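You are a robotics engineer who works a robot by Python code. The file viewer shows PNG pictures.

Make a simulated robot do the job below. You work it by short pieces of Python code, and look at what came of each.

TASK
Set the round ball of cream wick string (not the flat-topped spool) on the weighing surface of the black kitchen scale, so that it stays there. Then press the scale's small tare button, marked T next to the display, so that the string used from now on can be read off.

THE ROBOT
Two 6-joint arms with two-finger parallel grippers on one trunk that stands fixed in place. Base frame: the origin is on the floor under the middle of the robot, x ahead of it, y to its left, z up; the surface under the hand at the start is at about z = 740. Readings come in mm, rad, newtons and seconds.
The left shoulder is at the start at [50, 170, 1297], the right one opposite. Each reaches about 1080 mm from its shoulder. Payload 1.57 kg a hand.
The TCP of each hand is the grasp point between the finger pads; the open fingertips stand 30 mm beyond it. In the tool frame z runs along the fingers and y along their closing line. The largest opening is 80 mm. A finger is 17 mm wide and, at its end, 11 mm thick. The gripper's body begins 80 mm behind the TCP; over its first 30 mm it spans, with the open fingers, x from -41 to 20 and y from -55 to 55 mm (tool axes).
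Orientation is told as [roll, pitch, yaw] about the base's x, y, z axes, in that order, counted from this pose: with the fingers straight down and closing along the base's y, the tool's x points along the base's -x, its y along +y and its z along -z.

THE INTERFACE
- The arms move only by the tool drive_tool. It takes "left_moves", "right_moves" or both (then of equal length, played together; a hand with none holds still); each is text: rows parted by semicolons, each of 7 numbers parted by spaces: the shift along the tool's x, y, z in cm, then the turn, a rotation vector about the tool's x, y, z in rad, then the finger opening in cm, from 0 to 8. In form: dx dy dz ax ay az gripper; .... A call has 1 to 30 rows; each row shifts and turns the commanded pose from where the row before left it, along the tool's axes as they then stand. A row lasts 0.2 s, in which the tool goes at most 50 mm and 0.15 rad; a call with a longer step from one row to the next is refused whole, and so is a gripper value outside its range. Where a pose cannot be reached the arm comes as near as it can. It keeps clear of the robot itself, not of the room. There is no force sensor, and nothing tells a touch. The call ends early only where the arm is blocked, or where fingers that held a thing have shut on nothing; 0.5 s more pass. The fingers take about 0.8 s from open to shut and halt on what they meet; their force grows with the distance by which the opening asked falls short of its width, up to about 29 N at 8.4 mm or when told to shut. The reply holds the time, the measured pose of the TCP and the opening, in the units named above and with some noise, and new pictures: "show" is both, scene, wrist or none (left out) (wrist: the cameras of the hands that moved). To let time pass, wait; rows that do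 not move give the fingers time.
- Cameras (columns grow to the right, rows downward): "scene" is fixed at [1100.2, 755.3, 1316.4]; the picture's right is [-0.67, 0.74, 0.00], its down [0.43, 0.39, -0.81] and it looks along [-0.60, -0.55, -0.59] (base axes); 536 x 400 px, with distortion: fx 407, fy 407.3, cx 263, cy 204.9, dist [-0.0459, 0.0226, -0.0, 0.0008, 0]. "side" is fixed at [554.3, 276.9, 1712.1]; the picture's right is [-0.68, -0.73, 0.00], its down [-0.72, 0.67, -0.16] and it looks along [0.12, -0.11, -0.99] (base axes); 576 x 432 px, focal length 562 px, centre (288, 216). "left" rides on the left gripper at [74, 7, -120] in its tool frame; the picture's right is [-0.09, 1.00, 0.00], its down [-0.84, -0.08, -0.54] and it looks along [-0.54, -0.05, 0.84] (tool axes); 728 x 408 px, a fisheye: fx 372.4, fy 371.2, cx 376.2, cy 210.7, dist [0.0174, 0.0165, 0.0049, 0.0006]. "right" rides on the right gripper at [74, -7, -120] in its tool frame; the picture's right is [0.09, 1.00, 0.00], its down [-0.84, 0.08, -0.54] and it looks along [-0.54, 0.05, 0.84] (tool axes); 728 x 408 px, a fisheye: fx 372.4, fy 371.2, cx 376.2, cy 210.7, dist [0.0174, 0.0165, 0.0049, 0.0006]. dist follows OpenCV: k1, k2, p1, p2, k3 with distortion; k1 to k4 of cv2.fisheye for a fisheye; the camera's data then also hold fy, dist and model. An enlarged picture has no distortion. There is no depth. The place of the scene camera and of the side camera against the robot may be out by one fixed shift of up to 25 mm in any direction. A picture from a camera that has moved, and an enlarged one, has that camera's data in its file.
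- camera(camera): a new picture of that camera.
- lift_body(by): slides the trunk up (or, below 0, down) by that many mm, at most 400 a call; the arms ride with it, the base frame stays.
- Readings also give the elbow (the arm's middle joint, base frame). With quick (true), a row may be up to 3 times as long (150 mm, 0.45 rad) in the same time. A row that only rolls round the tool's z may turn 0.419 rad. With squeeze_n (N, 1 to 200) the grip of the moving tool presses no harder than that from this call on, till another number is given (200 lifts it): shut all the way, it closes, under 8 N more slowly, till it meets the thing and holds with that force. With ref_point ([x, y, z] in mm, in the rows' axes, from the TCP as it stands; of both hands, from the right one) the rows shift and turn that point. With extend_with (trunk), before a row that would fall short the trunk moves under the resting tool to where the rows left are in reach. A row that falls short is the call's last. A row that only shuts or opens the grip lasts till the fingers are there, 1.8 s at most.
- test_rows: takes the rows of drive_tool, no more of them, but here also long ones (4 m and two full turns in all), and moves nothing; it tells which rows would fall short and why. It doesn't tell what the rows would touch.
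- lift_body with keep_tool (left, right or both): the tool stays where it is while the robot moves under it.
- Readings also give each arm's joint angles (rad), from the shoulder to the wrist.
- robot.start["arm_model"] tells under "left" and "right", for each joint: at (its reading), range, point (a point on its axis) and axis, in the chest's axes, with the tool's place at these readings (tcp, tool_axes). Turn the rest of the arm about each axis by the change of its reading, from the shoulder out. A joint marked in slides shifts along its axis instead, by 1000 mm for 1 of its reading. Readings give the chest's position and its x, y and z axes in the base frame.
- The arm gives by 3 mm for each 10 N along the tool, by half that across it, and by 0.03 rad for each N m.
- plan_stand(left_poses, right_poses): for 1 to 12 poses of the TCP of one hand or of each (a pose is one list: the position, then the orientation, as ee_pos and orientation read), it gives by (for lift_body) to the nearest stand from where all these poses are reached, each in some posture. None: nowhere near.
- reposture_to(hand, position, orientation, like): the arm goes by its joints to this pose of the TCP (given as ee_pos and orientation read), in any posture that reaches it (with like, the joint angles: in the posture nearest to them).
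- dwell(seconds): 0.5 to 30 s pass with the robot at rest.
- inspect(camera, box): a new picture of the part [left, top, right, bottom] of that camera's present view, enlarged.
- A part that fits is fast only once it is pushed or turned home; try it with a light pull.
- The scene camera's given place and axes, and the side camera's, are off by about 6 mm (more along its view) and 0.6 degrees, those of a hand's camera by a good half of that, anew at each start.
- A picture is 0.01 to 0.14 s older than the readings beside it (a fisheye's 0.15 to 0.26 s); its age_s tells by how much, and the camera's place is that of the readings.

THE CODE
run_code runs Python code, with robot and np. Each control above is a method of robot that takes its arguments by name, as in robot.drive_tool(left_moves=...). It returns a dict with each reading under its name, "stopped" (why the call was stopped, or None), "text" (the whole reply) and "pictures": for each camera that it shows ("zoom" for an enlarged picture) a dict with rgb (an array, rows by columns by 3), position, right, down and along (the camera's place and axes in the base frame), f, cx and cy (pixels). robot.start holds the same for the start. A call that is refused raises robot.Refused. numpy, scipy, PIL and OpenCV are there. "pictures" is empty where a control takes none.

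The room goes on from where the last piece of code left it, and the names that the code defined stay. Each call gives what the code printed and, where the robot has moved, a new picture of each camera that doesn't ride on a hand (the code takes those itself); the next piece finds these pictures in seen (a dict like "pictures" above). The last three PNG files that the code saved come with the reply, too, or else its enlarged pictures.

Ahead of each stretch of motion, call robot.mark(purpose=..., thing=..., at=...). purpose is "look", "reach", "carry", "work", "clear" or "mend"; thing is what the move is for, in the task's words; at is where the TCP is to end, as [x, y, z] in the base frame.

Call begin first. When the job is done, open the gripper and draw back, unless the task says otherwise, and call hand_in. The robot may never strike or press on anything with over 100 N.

Request:
begin()

```text
The code runs in /workdir/runs/start0.
time_s: 0.0
left_ee_pos: [490.6, 550.0, 1075.7]
left_orientation: [-0.002, 0.001, 0.0]
left_finger_gap: 80.1
left_joint angles: [0.712, 0.0, 0.089, 0.091, 0.0, -1.571, -0.712]
left_elbow: [414.1, 486.0, 1297.3]
right_ee_pos: [784.7, 69.3, 1075.4]
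right_orientation: [0.0, 0.001, -0.001]
right_finger_gap: 79.9
right_joint angles: [-0.314, 0.0, 0.168, 0.204, 0.0, -1.571, 0.314]
right_elbow: [688.4, 37.1, 1297.3]
trunk travel left (down, up): [-802.0, 168.0]
chest position: [1.6, 0.2, 1297.0]
chest axes: [[1.0, 0.0, -0.0013], [0.0, 1.0, -0.0009], [0.0013, 0.0009, 1.0]]
at 0 s; pictures: scene, side
```

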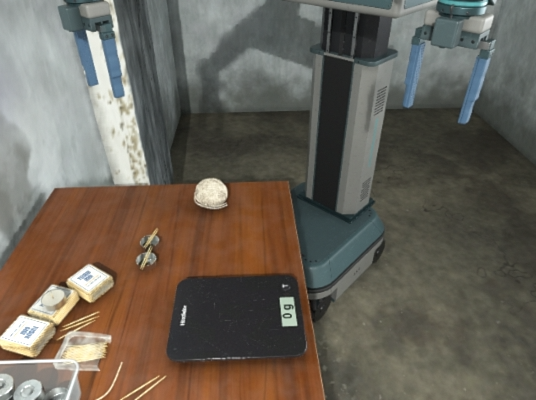

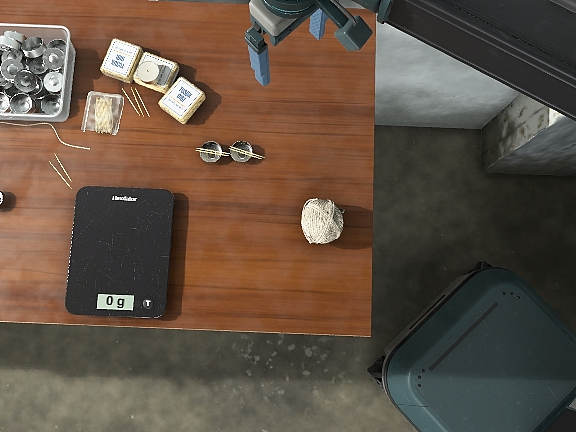

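```python
import numpy as np, cv2, json
from PIL import Image
s=robot.start
print({k:v for k,v in s.items() if k not in('pictures','text')})
for k,p in s['pictures'].items():
    print(k,{a:b for a,b in p.items() if a!='rgb'})
r=robot.inspect(camera='side',box=[50,170,210,330]); Image.fromarray(r['pictures']['zoom']['rgb']).save('a.png'); za=r['pictures']['zoom']
print({a:b for a,b in za.items() if a!='rgb'},za['rgb'].shape)
r=robot.inspect(camera='side',box=[275,175,371,271]); Image.fromarray(r['pictures']['zoom']['rgb']).save('b.png'); zb=r['pictures']['zoom']
r=robot.inspect(camera='scene',box=[165,150,255,240]); Image.fromarray(r['pictures']['zoom']['rgb']).save('c.png'); zc=r['pictures']['zoom']
```

```text
{'stopped': None, 'time_s': 0.0, 'left_ee_pos': [490.6, 550.0, 1075.7], 'left_orientation': [-0.002, 0.001, 0.0], 'left_finger_gap': 80.1, 'left_joint angles': [0.712, 0.0, 0.089, 0.091, 0.0, -1.571, -0.712], 'left_elbow': [414.1, 486.0, 1297.3], 'right_ee_pos': [784.7, 69.3, 1075.4], 'right_orientation': [0.0, 0.001, -0.001], 'right_finger_gap': 79.9, 'right_joint angles': [-0.314, 0.0, 0.168, 0.204, 0.0, -1.571, 0.314], 'right_elbow': [688.4, 37.1, 1297.3], 'trunk travel left (down, up)': [-802.0, 168.0], 'chest position': [1.6, 0.2, 1297.0], 'chest axes': [[1.0, 0.0, -0.0013], [0.0, 1.0, -0.0009], [0.0013, 0.0009, 1.0]], 'arm_model': {'left': {'at': [0.71227, 0.0, 0.08936, 0.09111, 0.00017, -1.57062, -0.71227], 'range': [[-1.8675, 1.8675], [0.0, 0.0], [0.0, 0.24435], [0.0, 0.24435], [-2.86234, 2.86234], [-2.00713, 2.00713], [-3.00197, 3.00197]], 'point': [[48.4, 168.9, -109.1], [48.3, 168.8, 0.9], [327.8, 410.2, 1.6], [411.9, 482.7, 1.7], [411.9, 482.7, 1.7], [487.6, 548.1, 1.9], [487.7, 548.2, -63.1]], 'axis': [[-0.0013, -0.0009, 1.0], [0.0, 0.0, 0.0], [0.7569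, 0.6535, 0.0016], [0.7569, 0.6535, 0.0016], [-0.7569, -0.6535, -0.0016], [0.6535, -0.7569, 0.0003], [-0.0016, -0.0009, 1.0]], 'slides': [False, False, True, True, False, False, False], 'tcp': [487.9, 548.3, -218.1], 'tool_axes': [[-1.0, 0.0, -0.0016], [0.0, 1.0, 0.0009], [0.0016, 0.0009, -1.0]]}, 'right': {'at': [-0.31346, 0.00017, 0.16773, 0.20351, -0.00017, -1.57045, 0.31346], 'range': [[-1.8675, 1.8675], [0.0, 0.0], [0.0, 0.24435], [0.0, 0.24435], [-2.86234, 2.86234], [-2.00713, 2.00713], [-3.00197, 3.00197]], 'point': [[48.4, -171.1, -109.4], [48.3, -171.2, 0.6], [474.2, -33.2, 1.3], [686.8, 35.8, 1.7], [686.8, 35.8, 1.7], [781.9, 66.6, 1.8], [782.0, 66.6, -63.2]], 'axis': [[0.0013, 0.0009, -1.0], [0.0, 0.0, 0.0], [0.9513, 0.3083, 0.0016], [0.9513, 0.3083, 0.0016], [0.9513, 0.3083, 0.0016], [0.3083, -0.9513, -0.0003], [0.0017, 0.0008, -1.0]], 'slides': [False, False, True, True, False, False, False], 'tcp': [782.3, 66.8, -218.2], 'tool_axes': [[-1.0, 0.0, -0.0017], [0.0, 1.0, 0.0008], [0.0017, 0.0008, -1.0]]}}}
scene {'position': array([1100.2,  755.3, 1316.4]), 'right': array([-0.6734,  0.7393,  0.    ]), 'down': array([ 0.4335,  0.3949, -0.81  ]), 'along': array([-0.5988, -0.5454, -0.5864]), 'f': 407.0, 'cx': 263.0, 'cy': 204.9, 'fy': 407.3, 'dist': array([-0.0459,  0.0226, -0.    ,  0.0008,  0.    ]), 'model': 'radial', 'age_s': 0.03}
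right {'position': array([ 711.8,   61.5, 1196.2]), 'right': array([-9.180e-02,  9.958e-01, -8.000e-04]), 'down': array([0.8376, 0.0776, 0.5408]), 'along': array([ 0.5385,  0.0489, -0.8412]), 'f': 372.4, 'cx': 376.2, 'cy': 210.7, 'fy': 371.2, 'dist': array([0.0174, 0.0165, 0.0049, 0.0006]), 'model': 'fisheye', 'age_s': 0.229}
left {'position': array([ 416.6,  558.3, 1194.5]), 'right': array([ 0.0931,  0.9957, -0.0016]), 'down': array([ 0.8368, -0.0774,  0.5421]), 'along': array([ 0.5396, -0.0518, -0.8403]), 'f': 372.4, 'cx': 376.2, 'cy': 210.7, 'fy': 371.2, 'dist': array([0.0174, 0.0165, 0.0049, 0.0006]), 'model': 'fisheye', 'age_s': 0.208}
side {'position': array([ 554.3,  276.9, 1712.1]), 'right': array([-0.6826, -0.7308,  0.    ]), 'down': array([-0.721 ,  0.6735, -0.163 ]), 'along': array([ 0.1191, -0.1113, -0.9866]), 'f': 562.1, 'cx': 288.0, 'cy': 216.0, 'age_s': 0.016}
{'position': array([ 554.3,  276.9, 1712.1]), 'right': array([-0.6826, -0.7308,  0.    ]), 'down': array([-0.721 ,  0.6735, -0.163 ]), 'along': array([ 0.1191, -0.1113, -0.9866]), 'f': 1517.7, 'cx': 714.6, 'cy': 124.2, 'age_s': 0.016} (432, 576, 3)
at 0 s; pictures: a.png, b.png, c.png
```

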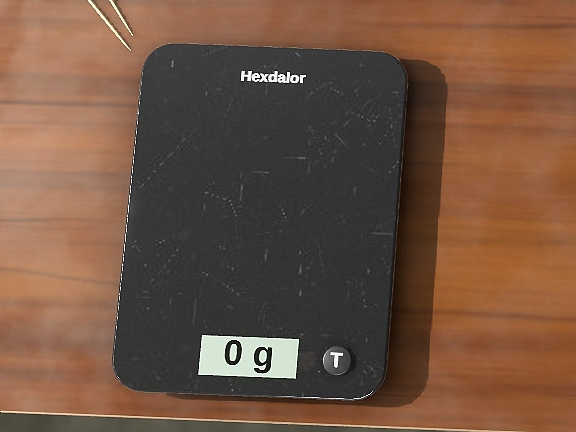

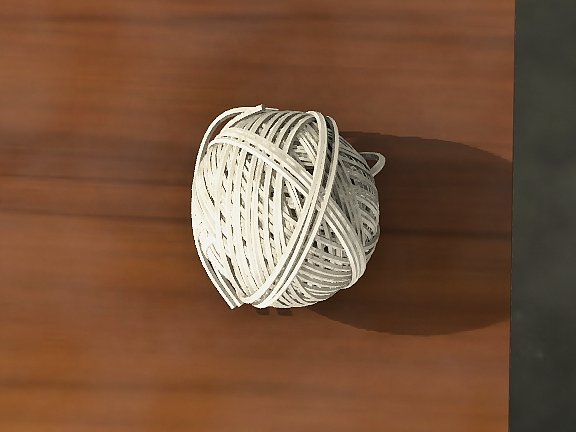

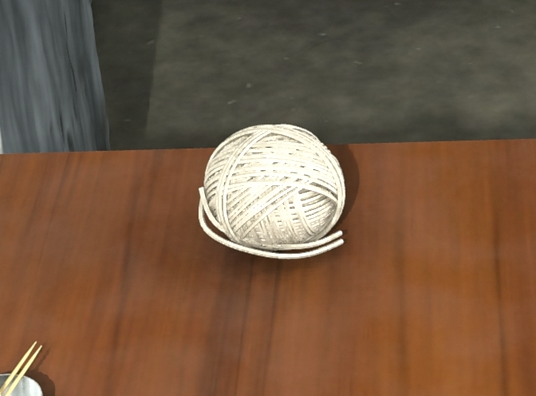

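```python
pr0=robot.camera(camera='right')['pictures']['right']; Image.fromarray(pr0['rgb']).save('a.png')
pl0=robot.camera(camera='left')['pictures']['left']; Image.fromarray(pl0['rgb']).save('b.png')
r=robot.inspect(camera='scene',box=[155,255,325,382]); Image.fromarray(r['pictures']['zoom']['rgb']).save('c.png'); zd=r['pictures']['zoom']
```

```text
at 0 s; pictures: a.png, b.png, c.png
```

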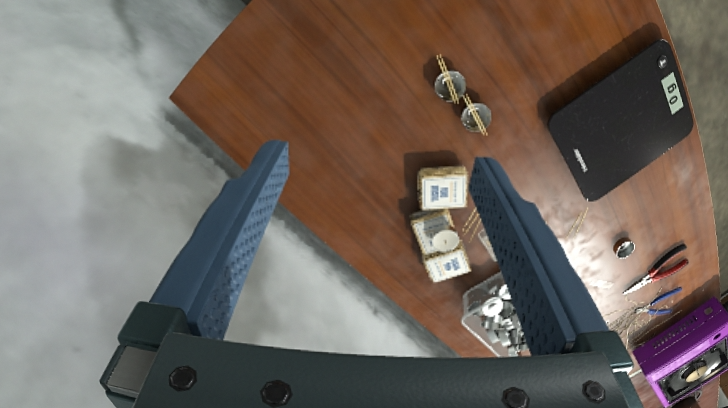

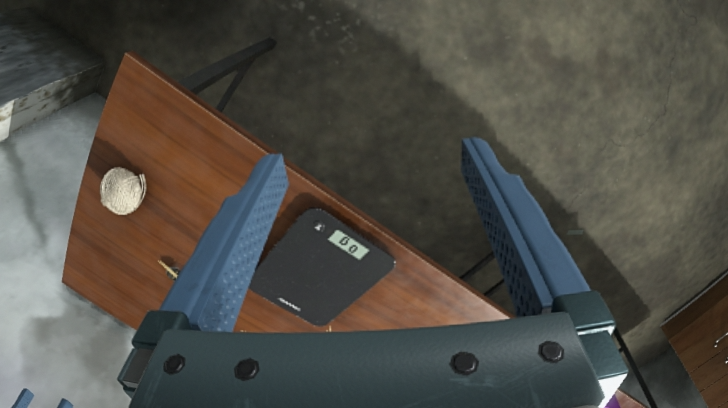

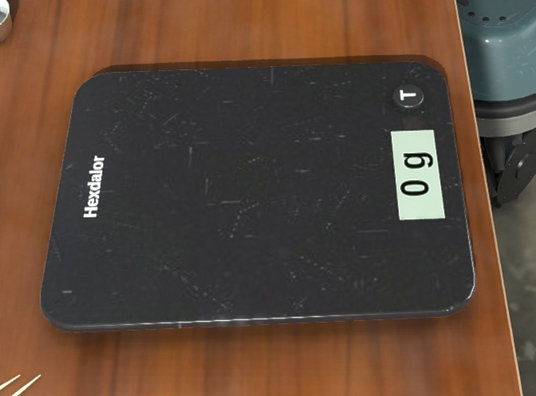

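```python
def ray(p,u,v):
    fx=p['f']; fy=p.get('fy',fx)
    K=np.array([[fx,0,p['cx']],[0,fy,p['cy']],[0,0,1.]])
    pt=np.array([[[u,v]]],float)
    if p.get('model')=='fisheye': n=cv2.fisheye.undistortPoints(pt,K,np.array(p['dist'],float).reshape(4,1))[0,0]
    elif p.get('model')=='radial': n=cv2.undistortPoints(pt,K,np.array(p['dist'],float))[0,0]
    else: n=np.array([(u-p['cx'])/fx,(v-p['cy'])/fy])
    d=np.array(p['right'])*n[0]+np.array(p['down'])*n[1]+np.array(p['along'])
    return np.array(p['position'],float),d/np.linalg.norm(d)
def atz(p,u,v,z):
    o,d=ray(p,u,v); return o+d*(z-o[2])/d[2]
def tri(*obs):
    A=np.zeros((3,3));b=np.zeros(3);R=[ray(*o) for o in obs]
    for o,d in R:
        M=np.eye(3)-np.outer(d,d);A+=M;b+=M@o
    x=np.linalg.solve(A,b)
    return x.round(1),[round(float(np.linalg.norm(np.cross(x-o,d))),1) for o,d in R]
def proj(p,X):
    X=np.atleast_2d(np.array(X,float))-p['position']
    c=np.stack([X@p['right'],X@p['down'],X@p['along']],1)
    fx=p['f']; fy=p.get('fy',fx)
    K=np.array([[fx,0,p['cx']],[0,fy,p['cy']],[0,0,1.]])
    if p.get('model')=='fisheye': return cv2.fisheye.projectPoints(c[None],np.zeros(3),np.zeros(3),K,np.array(p['dist'],float))[0][0]
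    return cv2.projectPoints(c,np.zeros(3),np.zeros(3),K,np.array(p.get('dist',np.zeros(5)),float))[0][:,0]
def zoom(cam,box,fn):
    z=robot.inspect(camera=cam,box=box)['pictures']['zoom']; Image.fromarray(z['rgb']).save(fn); return z
zl1=zoom('left',[240,195,420,335],'a.png')
zr1=zoom('right',[530,25,715,210],'b.png')
zl2=zoom('left',[75,150,175,230],'c.png')
for z in (zl1,zr1,zl2): print({a:b for a,b in z.items() if a!='rgb'},z['rgb'].shape)
```

```text
{'position': array([ 416.6,  558.3, 1194.5]), 'right': array([ 0.0931,  0.9957, -0.0016]), 'down': array([ 0.8368, -0.0774,  0.5421]), 'along': array([ 0.5396, -0.0518, -0.8403]), 'f': 1403.5, 'cx': 556.0, 'cy': 140.3, 'age_s': 0.208} (728, 728, 3)
{'position': array([ 711.8,   61.5, 1196.2]), 'right': array([-9.180e-02,  9.958e-01, -8.000e-04]), 'down': array([0.8376, 0.0776, 0.5408]), 'along': array([ 0.5385,  0.0489, -0.8412]), 'f': 786.8, 'cx': -343.6, 'cy': 659.2, 'age_s': 0.229} (728, 728, 3)
{'position': array([ 416.6,  558.3, 1194.5]), 'right': array([ 0.0931,  0.9957, -0.0016]), 'down': array([ 0.8368, -0.0774,  0.5421]), 'along': array([ 0.5396, -0.0518, -0.8403]), 'f': 1685.1, 'cx': 1731.5, 'cy': 483.9, 'age_s': 0.208} (728, 728, 3)
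at 0 s; pictures: a.png, b.png, c.png
```

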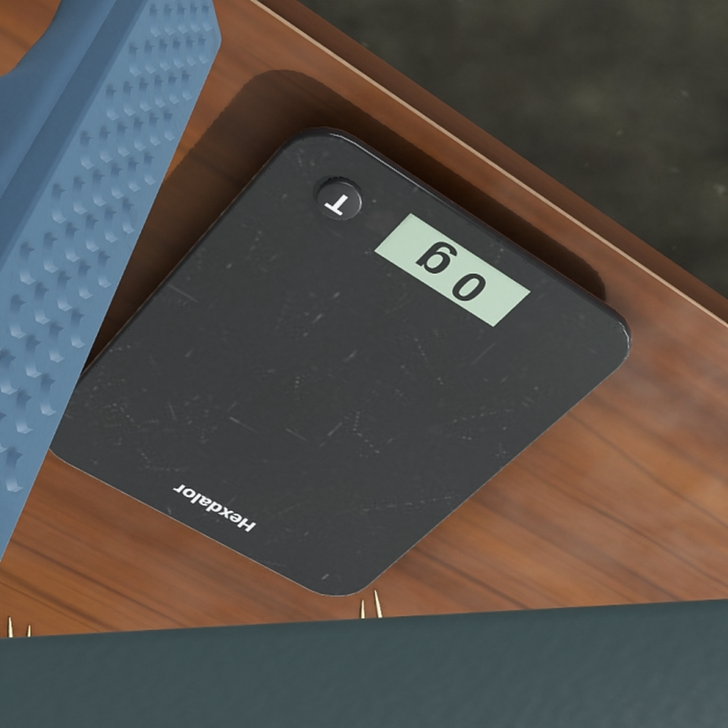

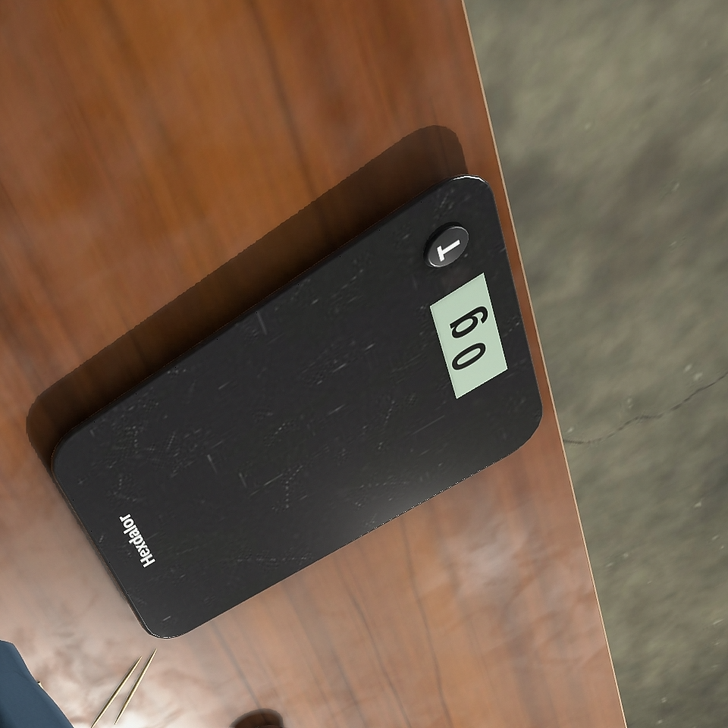

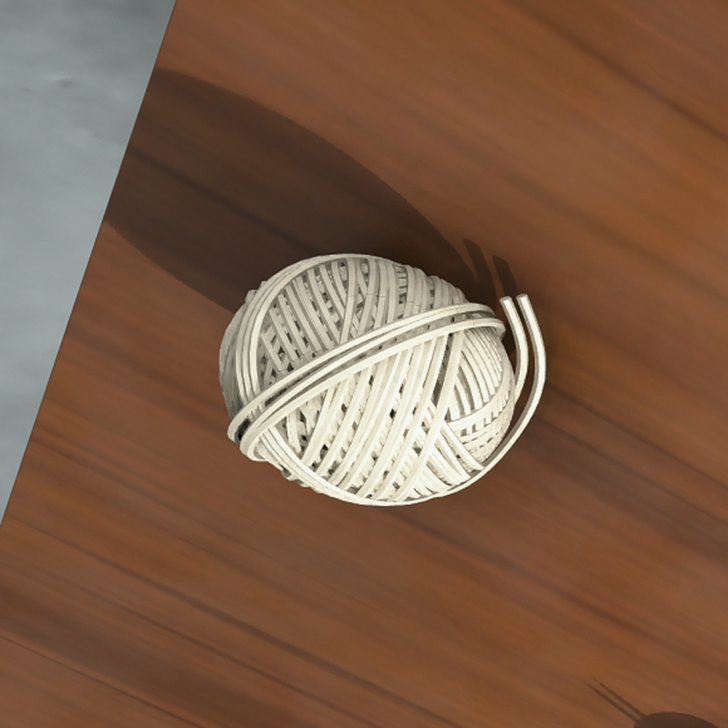

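```python
P={'TL':[(202,335),(399,220),(495,326),(457,398)],'TR':[(299,339),(391,131),(375,250),(430,307)],'BR':[(297,378),(434,130),(411,213),(484,273)],'BL':[(199,374),(445,218),(531,292),(507,370)],'T':[(336.5,359.5),(408,96),(338,204),(449,246)],'H':[(273,77),(94,186),(215,508),(137,541)],
'pick1':[(131,50),(41,375),(376,590),(155,650)]}
cams=[za,zd,zl1,zr1]
for k,v in P.items():
    o=[(c,*q) for c,q in zip(cams,v)]
    print(k,'fixed',tri(*o[:2]),'hands',tri(*o[2:]),'all',tri(*o))
print('ball',tri((zb,287,208),(zc,274,188)),tri((zb,287,208),(zc,274,188),(zl2,367,378)))
for z in (zb,zc): print(z['f'])
for uv in [(147,41),(411,53),(383,401),(110,391)]: print(atz(za,*uv,760))
```

```text
TL fixed (array([780.2, 494.8, 778.7]), [7.8, 7.8]) hands (array([781.4, 499.7, 762.8]), [1.5, 1.5]) all (array([779.1, 495.8, 770.2]), [9.5, 8.3, 5.9, 2.9])
TR fixed (array([737.8, 453.1, 779.2]), [7.9, 7.9]) hands (array([739.9, 457.9, 762. ]), [1.6, 1.6]) all (array([737.2, 454. , 770.5]), [9.1, 9.0, 6.3, 4.0])
BR fixed (array([720.8, 469.8, 778.5]), [8.2, 8.2]) hands (array([722.8, 474.4, 762.8]), [1.3, 1.3]) all (array([720.3, 470.8, 770.7]), [9.2, 9.2, 5.6, 3.9])
BL fixed (array([763.4, 511.6, 778.7]), [8.1, 8.1]) hands (array([765.1, 516. , 763.4]), [1.7, 1.7]) all (array([762.6, 512.4, 770.6]), [9.2, 8.8, 5.3, 3.5])
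T fixed (array([712.6, 444.3, 780.8]), [7.9, 7.9]) hands (array([713.7, 448. , 765.3]), [0.6, 0.6]) all (array([711.7, 444.9, 772.8]), [9.0, 8.9, 5.3, 3.3])
H fixed (array([872.2, 358.8, 777.1]), [8.0, 8.0]) hands (array([877.4, 363.7, 761. ]), [2.7, 2.7]) all (array([872.9, 359.9, 769.7]), [9.6, 8.4, 7.6, 3.5])
pick1 fixed (array([953.3, 415.6, 759.2]), [8.6, 8.6]) hands (array([959.4, 420.7, 743.9]), [3.3, 3.3]) all (array([954.2, 416.7, 751.9]), [10.3, 8.6, 7.4, 3.7])
ball (array([614.4, 142.4, 792.8]), [7.3, 7.3]) (array([613.4, 143.8, 784. ]), [10.3, 8.3, 9.6])
2529.4
1784.7
[957.38551267 398.71766836 760.        ]
[835.83098447 280.10259699 760.        ]
[682.40171063 437.28563273 760.        ]
[802.13883319 556.5709864  760.        ]
at 0 s; pictures: none, as the robot has not moved
```

```python
from scipy.optimize import least_squares
from scipy.spatial.transform import Rotation as Rot
obs=[];names=[]
for k,v in P.items():
    names.append(k)
    for ci,(c,q) in enumerate(zip(cams,v)): obs.append((len(names)-1,ci,c,q,1.))
names.append('ball')
for ci,c,q in [(0,zb,(287,208)),(1,zc,(274,188)),(2,zl2,(367,378))]: obs.append((len(names)-1,ci,c,q,3.))
# loose ends
names.append('end')
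for ci,c,q in [(0,zb,(235,306)),(1,zc,(343,241)),(2,zl2,(523,296))]: obs.append((len(names)-1,ci,c,q,4.))
sp=robot.start['pictures']
names.append('corner')
for ci,c,q in [(0,sp['side'],(371,335)),(1,sp['scene'],(289.5,180.5)),(2,pl0,(126.5,53))]: obs.append((len(names)-1,ci,c,q,1.))
names.append('corner2')
for ci,c,q in [(3,pr0,(170,97)),(1,sp['scene'],(55,188)),(2,pl0,(62.5,282))]: obs.append((len(names)-1,ci,c,q,1.))
def adj(c,x):
    R=Rot.from_rotvec(x[3:6]).as_matrix(); d=dict(c); d['position']=c['position']+x[:3]
    for k in('right','down','along'): d[k]=R@c[k]
    return d
X0=np.array([tri(*[(c,*q) for (i,ci,c,q,w) in obs if i==j])[0] for j in range(len(names))])
def res(x):
    C=x[:24].reshape(4,6).copy(); sh=x[24:27]; X=x[27:].reshape(-1,3)
    r=[C[:2,:3].ravel()/5,C[:2,3:].ravel()/0.007,C[2:,:3].ravel()/2.2,C[2:,3:].ravel()/0.004,sh/13]
    C[:2,:3]+=sh
    for i,ci,c,q,w in obs: r.append((proj(adj(c,C[ci]),X[i])[0]-q)/w)
    return np.concatenate(r)
sol=least_squares(res,np.concatenate([np.zeros(27),X0.ravel()]),x_scale='jac')
C=sol.x[:24].reshape(4,6).copy(); C[:2,:3]+=sol.x[24:27]; X=dict(zip(names,sol.x[27:].reshape(-1,3)))
np.set_printoptions(precision=3,suppress=True)
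print(C,sol.cost)
for k in X: print(k,X[k].round(1))
zbA=adj(zb,C[0]); zcA=adj(zc,C[1]); zaA=adj(za,C[0])
for uv in [(191,208),(380,208),(287,110),(287,308)]: print(atz(zbA,*uv,X['ball'][2]))
print('scene width',140/zc['f']*(X['ball']-zcA['position'])@zcA['along'],'height',127/zc['f']*(X['ball']-zcA['position'])@zcA['along'])
for uv in [(147,41),(411,53),(383,401),(110,391),(266,200)]: print(atz(zaA,*uv,762))
```

```text
[[ 0.862  2.473 -7.001  0.003  0.004  0.002]
 [ 6.26  -2.354 -4.61   0.003 -0.011  0.003]
 [-0.862 -0.423  3.243 -0.005 -0.002  0.002]
 [ 0.767  0.421 -3.088 -0.002  0.003 -0.004]] 17.827936224156304
TL [783.8 496.5 762.7]
TR [741.7 454.4 762.7]
BR [724.8 471.2 762.9]
BL [767.2 513.1 763. ]
T [716.  445.  765.4]
H [878.1 360.2 763. ]
pick1 [959.7 417.5 745.4]
ball [618.3 140.6 774.9]
end [606.6 178.3 751.6]
corner [424.7 211.9 742.4]
corner2 [ 842.5 -205.8  743.1]
[642.506 167.187 774.903]
[594.651 115.699 774.903]
[645.116 115.516 774.903]
[591.074 166.749 774.903]
scene width 73.85577278418648 height 66.9977367399406
[950.343 403.767 762.   ]
[830.376 286.111 762.   ]
[678.31  441.451 762.   ]
[796.618 559.886 762.   ]
[821.389 414.009 762.   ]
at 0 s; pictures: none, as the robot has not moved
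```

```python
im=zb['rgb'].astype(int)
m=((im[...,2]>0.62*im[...,0])&(im[...,0]>60)).astype(np.uint8); m[:,400:]=0
m=cv2.morphologyEx(m,cv2.MORPH_CLOSE,np.ones((3,3)))
cs,_=cv2.findContours(m,cv2.RETR_EXTERNAL,cv2.CHAIN_APPROX_NONE); c=max(cs,key=cv2.contourArea)[:,0]
W=np.array([atz(zbA,u,v,773) for u,v in c])
for a in range(0,180,10):
    d=np.array([np.cos(np.radians(a)),np.sin(np.radians(a)),0]); t=(W-X['ball'])@d; n=(W-X['ball'])@np.array([-d[1],d[0],0]); k=abs(n)<10
    print(a,round(t.max()-t.min(),1),round(t.min(),1),round(t.max(),1),'| strip',round(np.ptp(t[k]),1))
S=adj(sp['side'],C[0])
for uv in [(484,170),(482,128),(575,175),(378,125)]: print('floor',atz(S,*uv,0))
for uv in [(380,365),(485,265)]: print('base',atz(S,*uv,250))
for rows in ['0 0 2 0 0 0 8','0 0 5 0 0 0 8','0 0 10 0 0 0 8','0 0 30 0 0 0 8','-12.7 -40.9 0 0 0 0 8']:
    print(rows,robot.test_rows(left_moves=rows)['text'])
print(robot.plan_stand(left_poses=[[618,141,775,0,0,-0.7],[821,414,797,0,0,-0.7],[716,445,795,0,0,-0.7]])['text'])
zb2=zoom('side',[292,191,352,251],'a.png')
zs=zoom('scene',[0,0,268,200],'b.png')
zs=zoom('side',[200,0,576,282],'c.png')
```

```text
0 80.5 -37.3 43.2 | strip 80.5
10 79.0 -37.0 42.0 | strip 79.0
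20 76.2 -35.9 40.3 | strip 76.0
30 73.6 -35.5 38.1 | strip 73.5
40 71.5 -35.0 36.5 | strip 71.5
50 73.7 -37.6 36.0 | strip 70.1
60 76.6 -40.0 36.6 | strip 76.5
70 78.7 -41.2 37.6 | strip 78.7
80 79.9 -41.1 38.8 | strip 79.9
90 80.8 -39.7 41.1 | strip 80.4
100 80.2 -37.5 42.7 | strip 80.2
110 81.2 -38.1 43.1 | strip 81.2
120 80.5 -38.4 42.1 | strip 80.5
130 77.8 -38.0 39.8 | strip 76.3
140 76.9 -39.8 37.1 | strip 76.9
150 78.5 -41.4 37.1 | strip 78.4
160 79.6 -42.8 36.8 | strip 79.6
170 80.5 -43.4 37.1 | strip 80.5
floor [ 446.031 -452.833    0.   ]
floor [ 544.711 -546.2      0.   ]
floor [ 242.329 -648.572    0.   ]
floor [ 774.886 -312.978    0.   ]
base [290.402 209.154 250.   ]
base [ 285.1   -165.528  250.   ]
0 0 2 0 0 0 8 left hand would fall short: row 1 (row 1: the arm can't take that pose from this posture; short by 20.0 mm and 0.0 rad; no clear posture reaches the last pose from here; with extend_with the robot looks for a place from which the rows are in reach)
0 0 5 0 0 0 8 left hand would fall short: row 1 (row 1: the arm can't take that pose from this posture; short by 49.0 mm and 0.0 rad; the last pose is in reach with the trunk moved by -50.0 mm; with extend_with the robot looks for a place from which the rows are in reach)
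0 0 10 0 0 0 8 left hand would fall short: row 1 (row 1: the arm can't take that pose from this posture; short by 99.0 mm and 0.0 rad; the last pose is in reach with the trunk moved by -100.0 mm; with extend_with the robot looks for a place from which the rows are in reach)
0 0 30 0 0 0 8 left hand would fall short: row 1 (row 1: the arm can't take that pose from this posture; short by 299.0 mm and 0.0 rad; the last pose is in reach with the trunk moved by -300.0 mm; with extend_with the robot looks for a place from which the rows are in reach)
-12.7 -40.9 0 0 0 0 8 every row is in reach
by: None
at 0 s; pictures: scene, side, a.png, b.png, c.png
```

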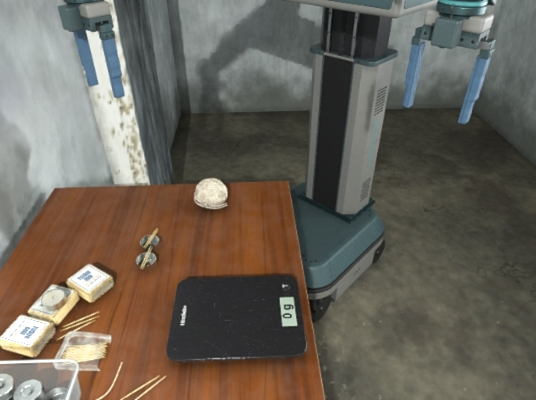

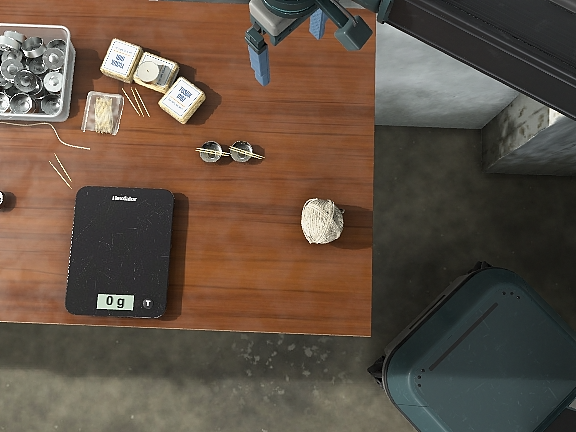

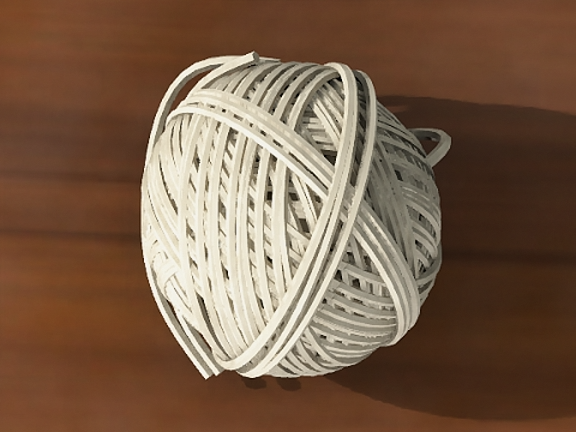

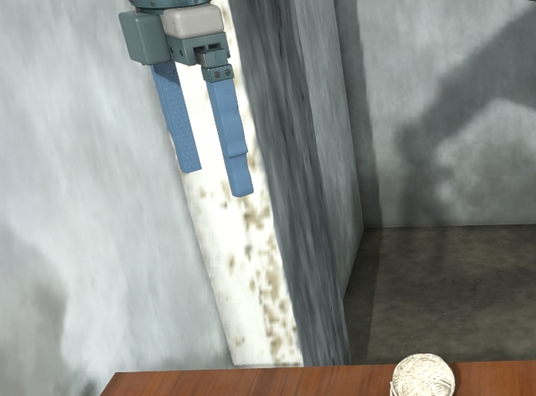

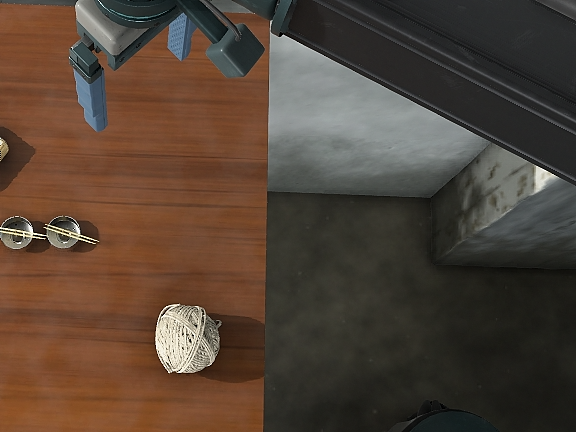

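```python
R0=np.diag([-1.,1,-1])
def Rt(o): return Rot.from_euler('xyz',o).as_matrix()@R0
st=dict(robot.start)
def upd(r):
    global st
    st.update({k:v for k,v in r.items() if k!='pictures'})
    print('t',r['time_s'],'stop',r['stopped'],'L',r['left_ee_pos'],r['left_orientation'],r['left_finger_gap'],'R',r['right_ee_pos'])
    return r
def prof(n):
    if n<4: w=np.ones(n)
    else:
        k=max(1,min(3,n//3)); w=np.array([min(1,(i+1)/(k+1),(n-i)/(k+1)) for i in range(n)])
    return np.cumsum(w)/w.sum()
def rows(hand,pos,ori,g,n):
    p0=np.array(st[hand+'_ee_pos']); Ra=Rt(st[hand+'_orientation']); Rb=Rt(ori)
    pos=np.array(list(pos)+[p0[2]] if len(pos)==2 else pos,float)
    rv=Rot.from_matrix(Ra.T@Rb).as_rotvec(); out=[];p=p0;R=Ra
    gs=np.broadcast_to(g,(n,))
    for s_,gi in zip(prof(n),gs):
        pn=p0+s_*(pos-p0); Rn=Ra@Rot.from_rotvec(rv*s_).as_matrix()
        out.append(' '.join('%.4f'%v for v in [*(R.T@(pn-p)/10),*Rot.from_matrix(R.T@Rn).as_rotvec(),gi])); p,R=pn,Rn
    return '; '.join(out)
YAW=np.radians(-47)
L=rows('left',[618.3,141],[0,0,YAW],8,13); Rr=rows('right',[475,-105],[0,0,0],8,13)
t=robot.test_rows(left_moves=L,right_moves=Rr)['text'];print(t)
if 'every row' in t and 'short' not in t:
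    robot.mark(purpose='reach',thing='round ball of cream wick string',at=[618,141,773])
    r=upd(robot.drive_tool(left_moves=L,right_moves=Rr))
    if r['stopped'] is None and abs(r['right_ee_pos'][0]-475)<10:
        ph1=robot.camera(camera='left')['pictures']['left']; Image.fromarray(ph1['rgb']).save('a.png')
        u,v=proj(ph1,X['ball'])[0]; zh1=zoom('left',[int(u-60),max(0,int(v-60)),int(u+60),max(0,int(v-60))+120],'b.png')
        r=upd(robot.lift_body(by=858-r['left_ee_pos'][2]))
        ph2=robot.camera(camera='left')['pictures']['left']; Image.fromarray(ph2['rgb']).save('c.png')
```

```text
every row is in reach
t 3.0 stop None L [581.5, 254.3, 1076.2] [-0.001, 0.003, -0.59] 80.1 R [549.4, -62.4, 1076.4]
at 3 s; pictures: scene, side
```

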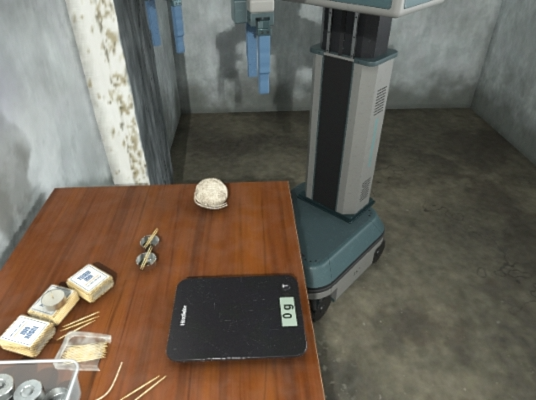

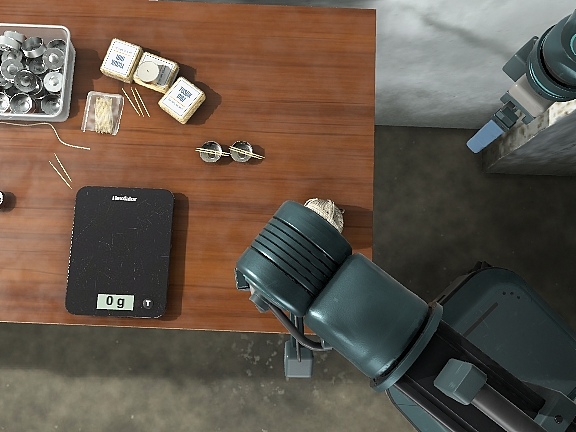

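```python
print(r['text'])
r2=robot.camera(camera='left'); print(r2['text']); Image.fromarray(r2['pictures']['left']['rgb']).save('a.png')
L=rows('left',[618.3,141],[0,0,YAW],8,6); Rr=rows('right',[475,-105],[0,0,0],8,6)
print(robot.test_rows(left_moves=L,right_moves=Rr)['text'])
```

```text
time_s: 3.0
left_ee_pos: [581.5, 254.3, 1076.2]
left_orientation: [-0.001, 0.003, -0.59]
left_finger_gap: 80.1
left_joint angles: [0.157, 0.0, 0.068, 0.07, 0.0, -1.573, -0.747]
left_elbow: [482.8, 240.3, 1297.0]
left hand out of reach, approached as far as the arm can: row 9 (row 9: the arm can't take that pose from this posture; short by 11.0 mm and 0.017 rad)
right_ee_pos: [549.4, -62.4, 1076.4]
right_orientation: [0.0, 0.001, -0.001]
right_finger_gap: 79.9
right_joint angles: [-0.213, 0.0, 0.038, 0.072, 0.0, -1.573, 0.213]
right_elbow: [448.0, -80.9, 1294.9]
left joints allow a turn about the tool's z of: [2.094, -3.665]
right joints allow a turn about the tool's z of: [2.793, -3.142]
trunk travel left (down, up): [-802.0, 168.0]
chest position: [-0.0, -0.1, 1296.5]
chest axes: [[1.0, -0.0001, -0.0011], [0.0001, 1.0, -0.0003], [0.0011, 0.0003, 1.0]]
taken
left hand would fall short: row 2 (row 2: the arm can't take that pose from this posture; short by 20.0 mm and 0.035 rad; no clear posture reaches the last pose from here; with extend_with the robot looks for a place from which the rows are in reach)
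at 3 s; pictures: scene, side, a.png
```

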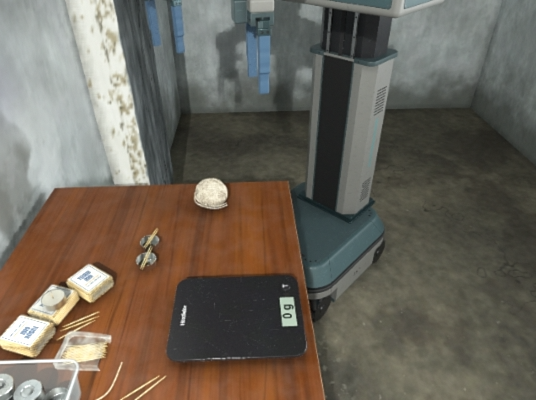

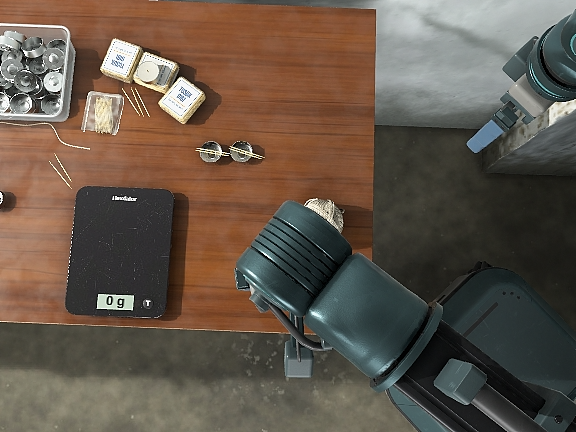

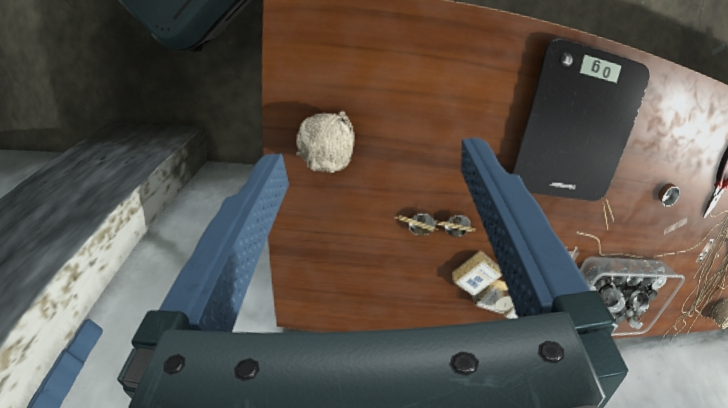

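```python
for pos,yaw in [([618.3,141],YAW),([618.3,141],-0.59),([618.3,141],0),([581.5,254.3],YAW),([600,200],-0.59),([590,225],-0.59),([650,254],-0.59),([700,170],-0.59)]:
    for n in (1,8):
        print(pos,round(yaw,2),n,robot.test_rows(left_moves=rows('left',pos,[0,0,yaw],8,n))['text'])
print(robot.test_rows(right_moves=Rr)['text'])
print(robot.plan_stand(left_poses=[[618,141,775,0,0,YAW]])['text'])
```

```text
[618.3, 141] -0.82 1 left hand would fall short: row 1 (row 1: the arm can't take that pose from this posture; short by 89.0 mm and 0.175 rad; no clear posture reaches the last pose from here; with extend_with the robot looks for a place from which the rows are in reach)
[618.3, 141] -0.82 8 left hand would fall short: row 2 (row 2: the arm can't take that pose from this posture; short by 14.0 mm and 0.017 rad; no clear posture reaches the last pose from here; with extend_with the robot looks for a place from which the rows are in reach)
[618.3, 141] -0.59 1 left hand would fall short: row 1 (row 1: the arm can't take that pose from this posture; short by 89.0 mm and 0.0 rad; no clear posture reaches the last pose from here; with extend_with the robot looks for a place from which the rows are in reach)
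[618.3, 141] -0.59 8 left hand would fall short: row 2 (row 2: the arm can't take that pose from this posture; short by 13.0 mm and 0.0 rad; no clear posture reaches the last pose from here; with extend_with the robot looks for a place from which the rows are in reach)
[618.3, 141] 0 1 left hand would fall short: row 1 (row 1: the arm can't take that pose from this posture; short by 99.0 mm and 0.489 rad; no clear posture reaches the last pose from here; with extend_with the robot looks for a place from which the rows are in reach)
[618.3, 141] 0 8 left hand would fall short: row 2 (row 2: the arm can't take that pose from this posture; short by 13.0 mm and 0.07 rad; no clear posture reaches the last pose from here; with extend_with the robot looks for a place from which the rows are in reach)
[581.5, 254.3] -0.82 1 left hand would fall short: row 1 (row 1: the arm can't take that pose from this posture; short by 3.0 mm and 0.052 rad; no clear posture reaches the last pose from here; with extend_with the robot looks for a place from which the rows are in reach)
[581.5, 254.3] -0.82 8 every row is in reach
[600, 200] -0.59 1 left hand would fall short: row 1 (row 1: the arm can't take that pose from this posture; short by 38.0 mm and 0.0 rad; no clear posture reaches the last pose from here; with extend_with the robot looks for a place from which the rows are in reach)
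[600, 200] -0.59 8 left hand would fall short: row 2 (row 2: the arm can't take that pose from this posture; short by 7.0 mm and 0.0 rad; no clear posture reaches the last pose from here; with extend_with the robot looks for a place from which the rows are in reach)
[590, 225] -0.59 1 left hand would fall short: row 1 (row 1: the arm can't take that pose from this posture; short by 11.0 mm and 0.0 rad; no clear posture reaches the last pose from here; with extend_with the robot looks for a place from which the rows are in reach)
[590, 225] -0.59 8 left hand would fall short: row 2 (row 2: the arm can't take that pose from this posture; short by 4.0 mm and 0.0 rad; no clear posture reaches the last pose from here; with extend_with the robot looks for a place from which the rows are in reach)
[650, 254] -0.59 1 left hand would fall short: row 1 (row 1: the arm can't take that pose from this posture; short by 46.0 mm and 0.0 rad; no clear posture reaches the last pose from here; with extend_with the robot looks for a place from which the rows are in reach)
[650, 254] -0.59 8 left hand would fall short: row 2 (row 2: the arm can't take that pose from this posture; short by 8.0 mm and 0.0 rad; no clear posture reaches the last pose from here; with extend_with the robot looks for a place from which the rows are in reach)
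[700, 170] -0.59 1 left hand would fall short: row 1 (row 1: the arm can't take that pose from this posture; short by 121.0 mm and 0.0 rad; no clear posture reaches the last pose from here; with extend_with the robot looks for a place from which the rows are in reach)
[700, 170] -0.59 8 left hand would fall short: row 2 (row 2: the arm can't take that pose from this posture; short by 16.0 mm and 0.0 rad; no clear posture reaches the last pose from here; with extend_with the robot looks for a place from which the rows are in reach)
every row is in reach
by: -300.0
at 3 s; pictures: scene, side
```

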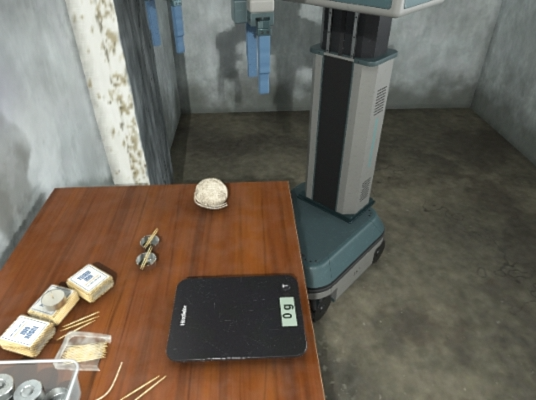

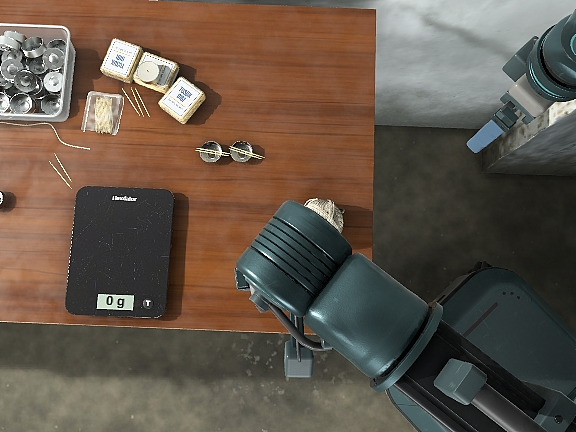

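```python
for dz in np.arange(-5,5.1,1):
    L='0 0 %.2f 0 0 0 8; '%(dz/10)+rows('left',[618.3,141],[0,0,YAW],8,6)
    print(dz,robot.test_rows(left_moves=L)['text'][:130])
print(rows('left',[618.3,141],[0,0,YAW],8,6))
```

```text
-5.0 left hand would fall short: row 1 (row 1: the arm can't take that pose from this posture; short by 7.0 mm and 0.0 rad; no clear po
-4.0 left hand would fall short: row 1 (row 1: the arm can't take that pose from this posture; short by 6.0 mm and 0.0 rad; no clear po
-3.0 left hand would fall short: row 1 (row 1: the arm can't take that pose from this posture; short by 5.0 mm and 0.0 rad; no clear po
-2.0 left hand would fall short: row 1 (row 1: the arm can't take that pose from this posture; short by 4.0 mm and 0.0 rad; no clear po
-1.0 left hand would fall short: row 1 (row 1: the arm can't take that pose from this posture; short by 3.0 mm and 0.0 rad; no clear po
0.0 left hand would fall short: row 4 (row 4: the arm can't take that pose from this posture; short by 10.0 mm and 0.017 rad; no clear
1.0 every row is in reach
2.0 every row is in reach
3.0 every row is in reach
4.0 every row is in reach
5.0 every row is in reach
-0.7801 -0.6139 -0.0017 -0.0001 -0.0002 0.0192 8.0000; -1.5835 -1.1977 -0.0032 -0.0002 -0.0005 0.0384 8.0000; -2.4425 -1.7041 -0.0041 -0.0003 -0.0007 0.0576 8.0000; -2.5365 -1.5607 -0.0028 -0.0003 -0.0007 0.0576 8.0000; -1.7481 -0.9414 -0.0010 -0.0002 -0.0005 0.0384 8.0000; -0.8914 -0.4368 -0.0002 -0.0001 -0.0002 0.0192 8.0000
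at 3 s; pictures: scene, side
```

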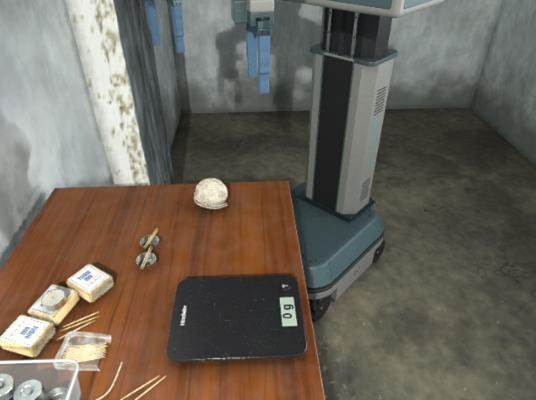

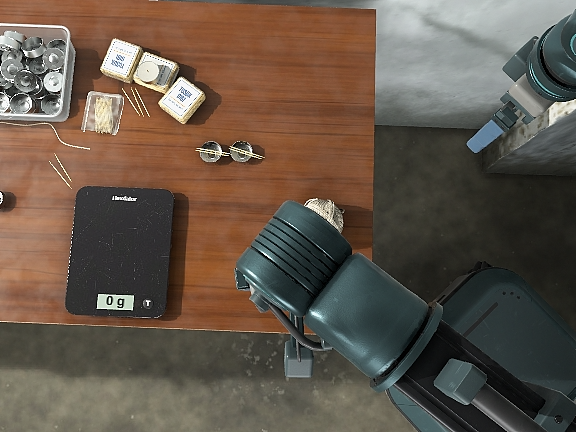

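```python
def adddz(L,dz):
    rs=[x.split() for x in L.split(';')]; rs[0][2]='%.4f'%(float(rs[0][2])+dz/10); return '; '.join(' '.join(x) for x in rs)
def level(hand,L):
    ok=[dz for dz in np.arange(-7,7.1,0.5) if robot.test_rows(**{hand+'_moves':adddz(L,dz)})['text'].startswith('every row')]
    print(hand,'dz ok',ok[:1],ok[-1:]); assert ok
    return adddz(L,(ok[0]+ok[-1])/2)
L=level('left',rows('left',[618.3,141],[0,0,YAW],8,6)); Rr=level('right',rows('right',[475,-105],[0,0,0],8,6))
zh1=zoom('left',[286,102,366,182],'a.png'); print(proj(adj(zh1,C[2]),X['ball']),proj(zh1,X['ball']))
zh1s=zoom('left',[505,30,665,210],'b.png')
zh1t=zoom('left',[560,200,728,408],'c.png')
```

```text
left dz ok [np.float64(0.5)] [np.float64(4.5)]
right dz ok [np.float64(-2.0)] [np.float64(1.0)]
[[363.898 377.489]] [[352.568 398.05 ]]
at 3 s; pictures: scene, side, a.png, b.png, c.png
```

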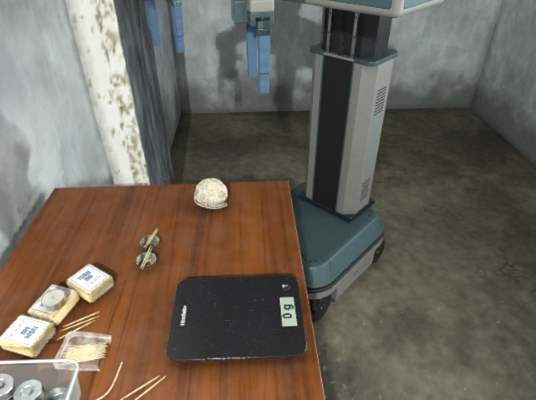

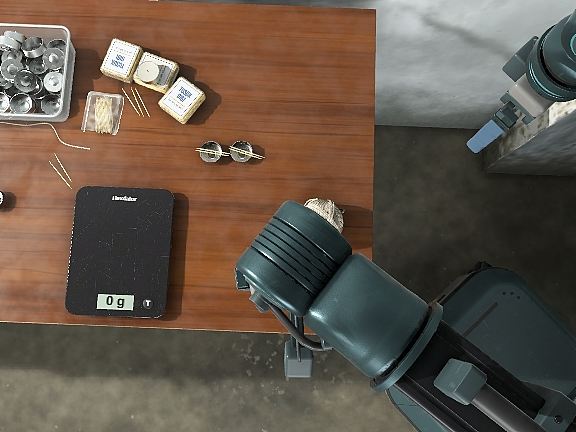

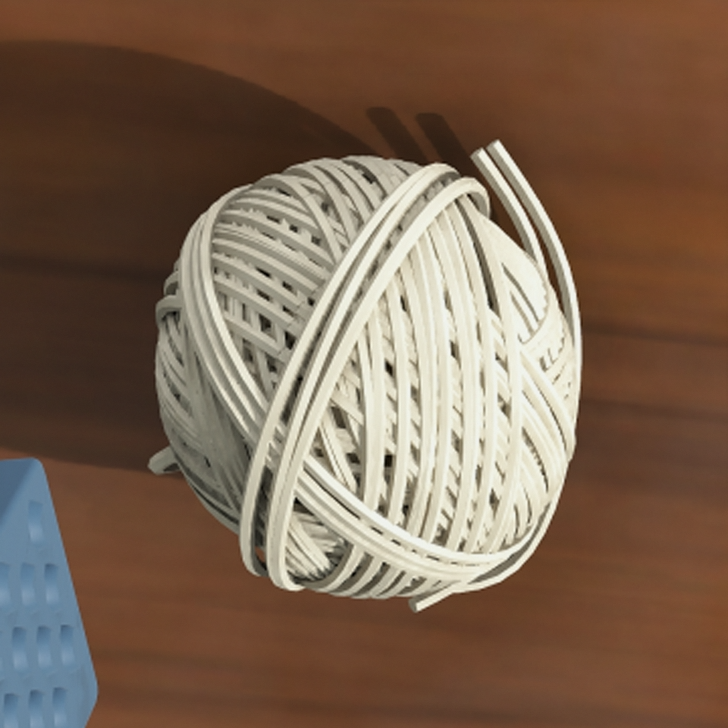

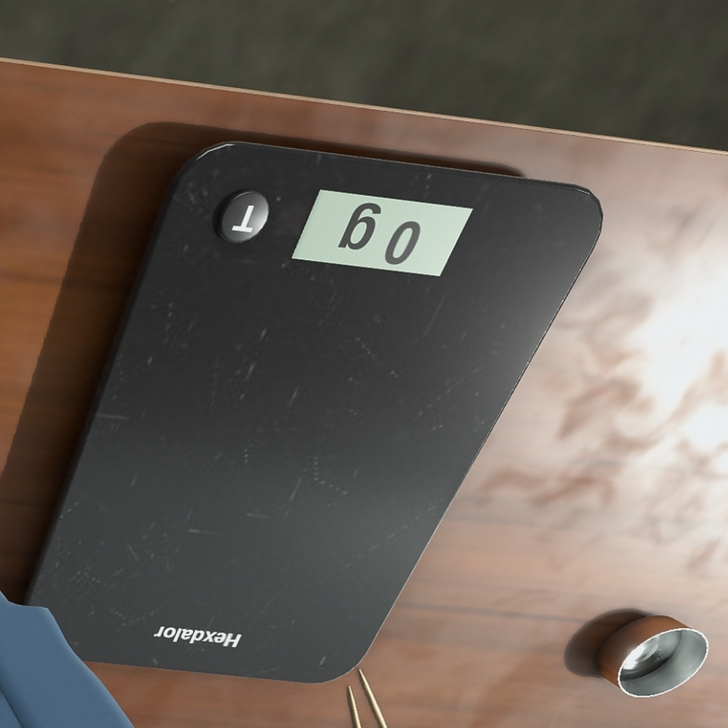

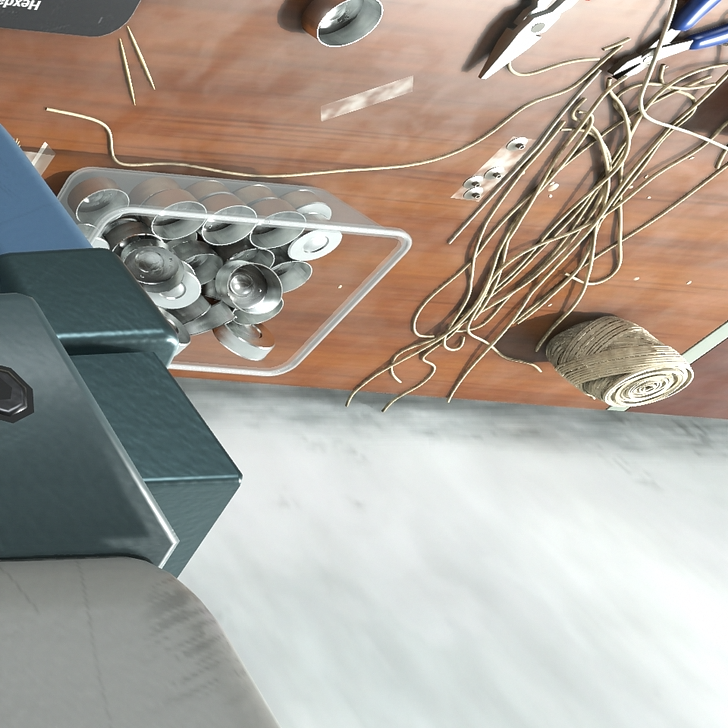

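```python
robot.mark(purpose='reach',thing='round ball of cream wick string',at=[618,141,773])
r=upd(robot.drive_tool(left_moves=L,right_moves=Rr)); print([l for l in r['text'].split('\n') if 'reach' in l])
if r['stopped'] is None and abs(r['right_ee_pos'][0]-475)<15 and np.hypot(r['left_ee_pos'][0]-618,r['left_ee_pos'][1]-141)<15:
    ph1=robot.camera(camera='left')['pictures']['left']; st1=dict(st)
    u,v=proj(ph1,X['ball'])[0]; zh2=zoom('left',[int(u-45),max(0,int(v-45)),int(u+45),max(0,int(v-45))+90],'a.png')
    r=upd(robot.lift_body(by=850-r['left_ee_pos'][2]))
    ph3=robot.camera(camera='left')['pictures']['left']; Image.fromarray(ph3['rgb']).save('b.png'); st3=dict(st)
    zh3=zoom('left',[255,10,495,250],'c.png')
```

```text
t 5.0 stop None L [619.9, 140.5, 1076.2] [0.003, -0.004, -0.824] 80.1 R [477.6, -106.1, 1076.1]
[]
t 8.2 stop None L [620.0, 140.1, 850.1] [0.003, -0.004, -0.824] 80.1 R [476.9, -104.5, 850.8]
at 8 s; pictures: scene, side, a.png, b.png, c.png
```

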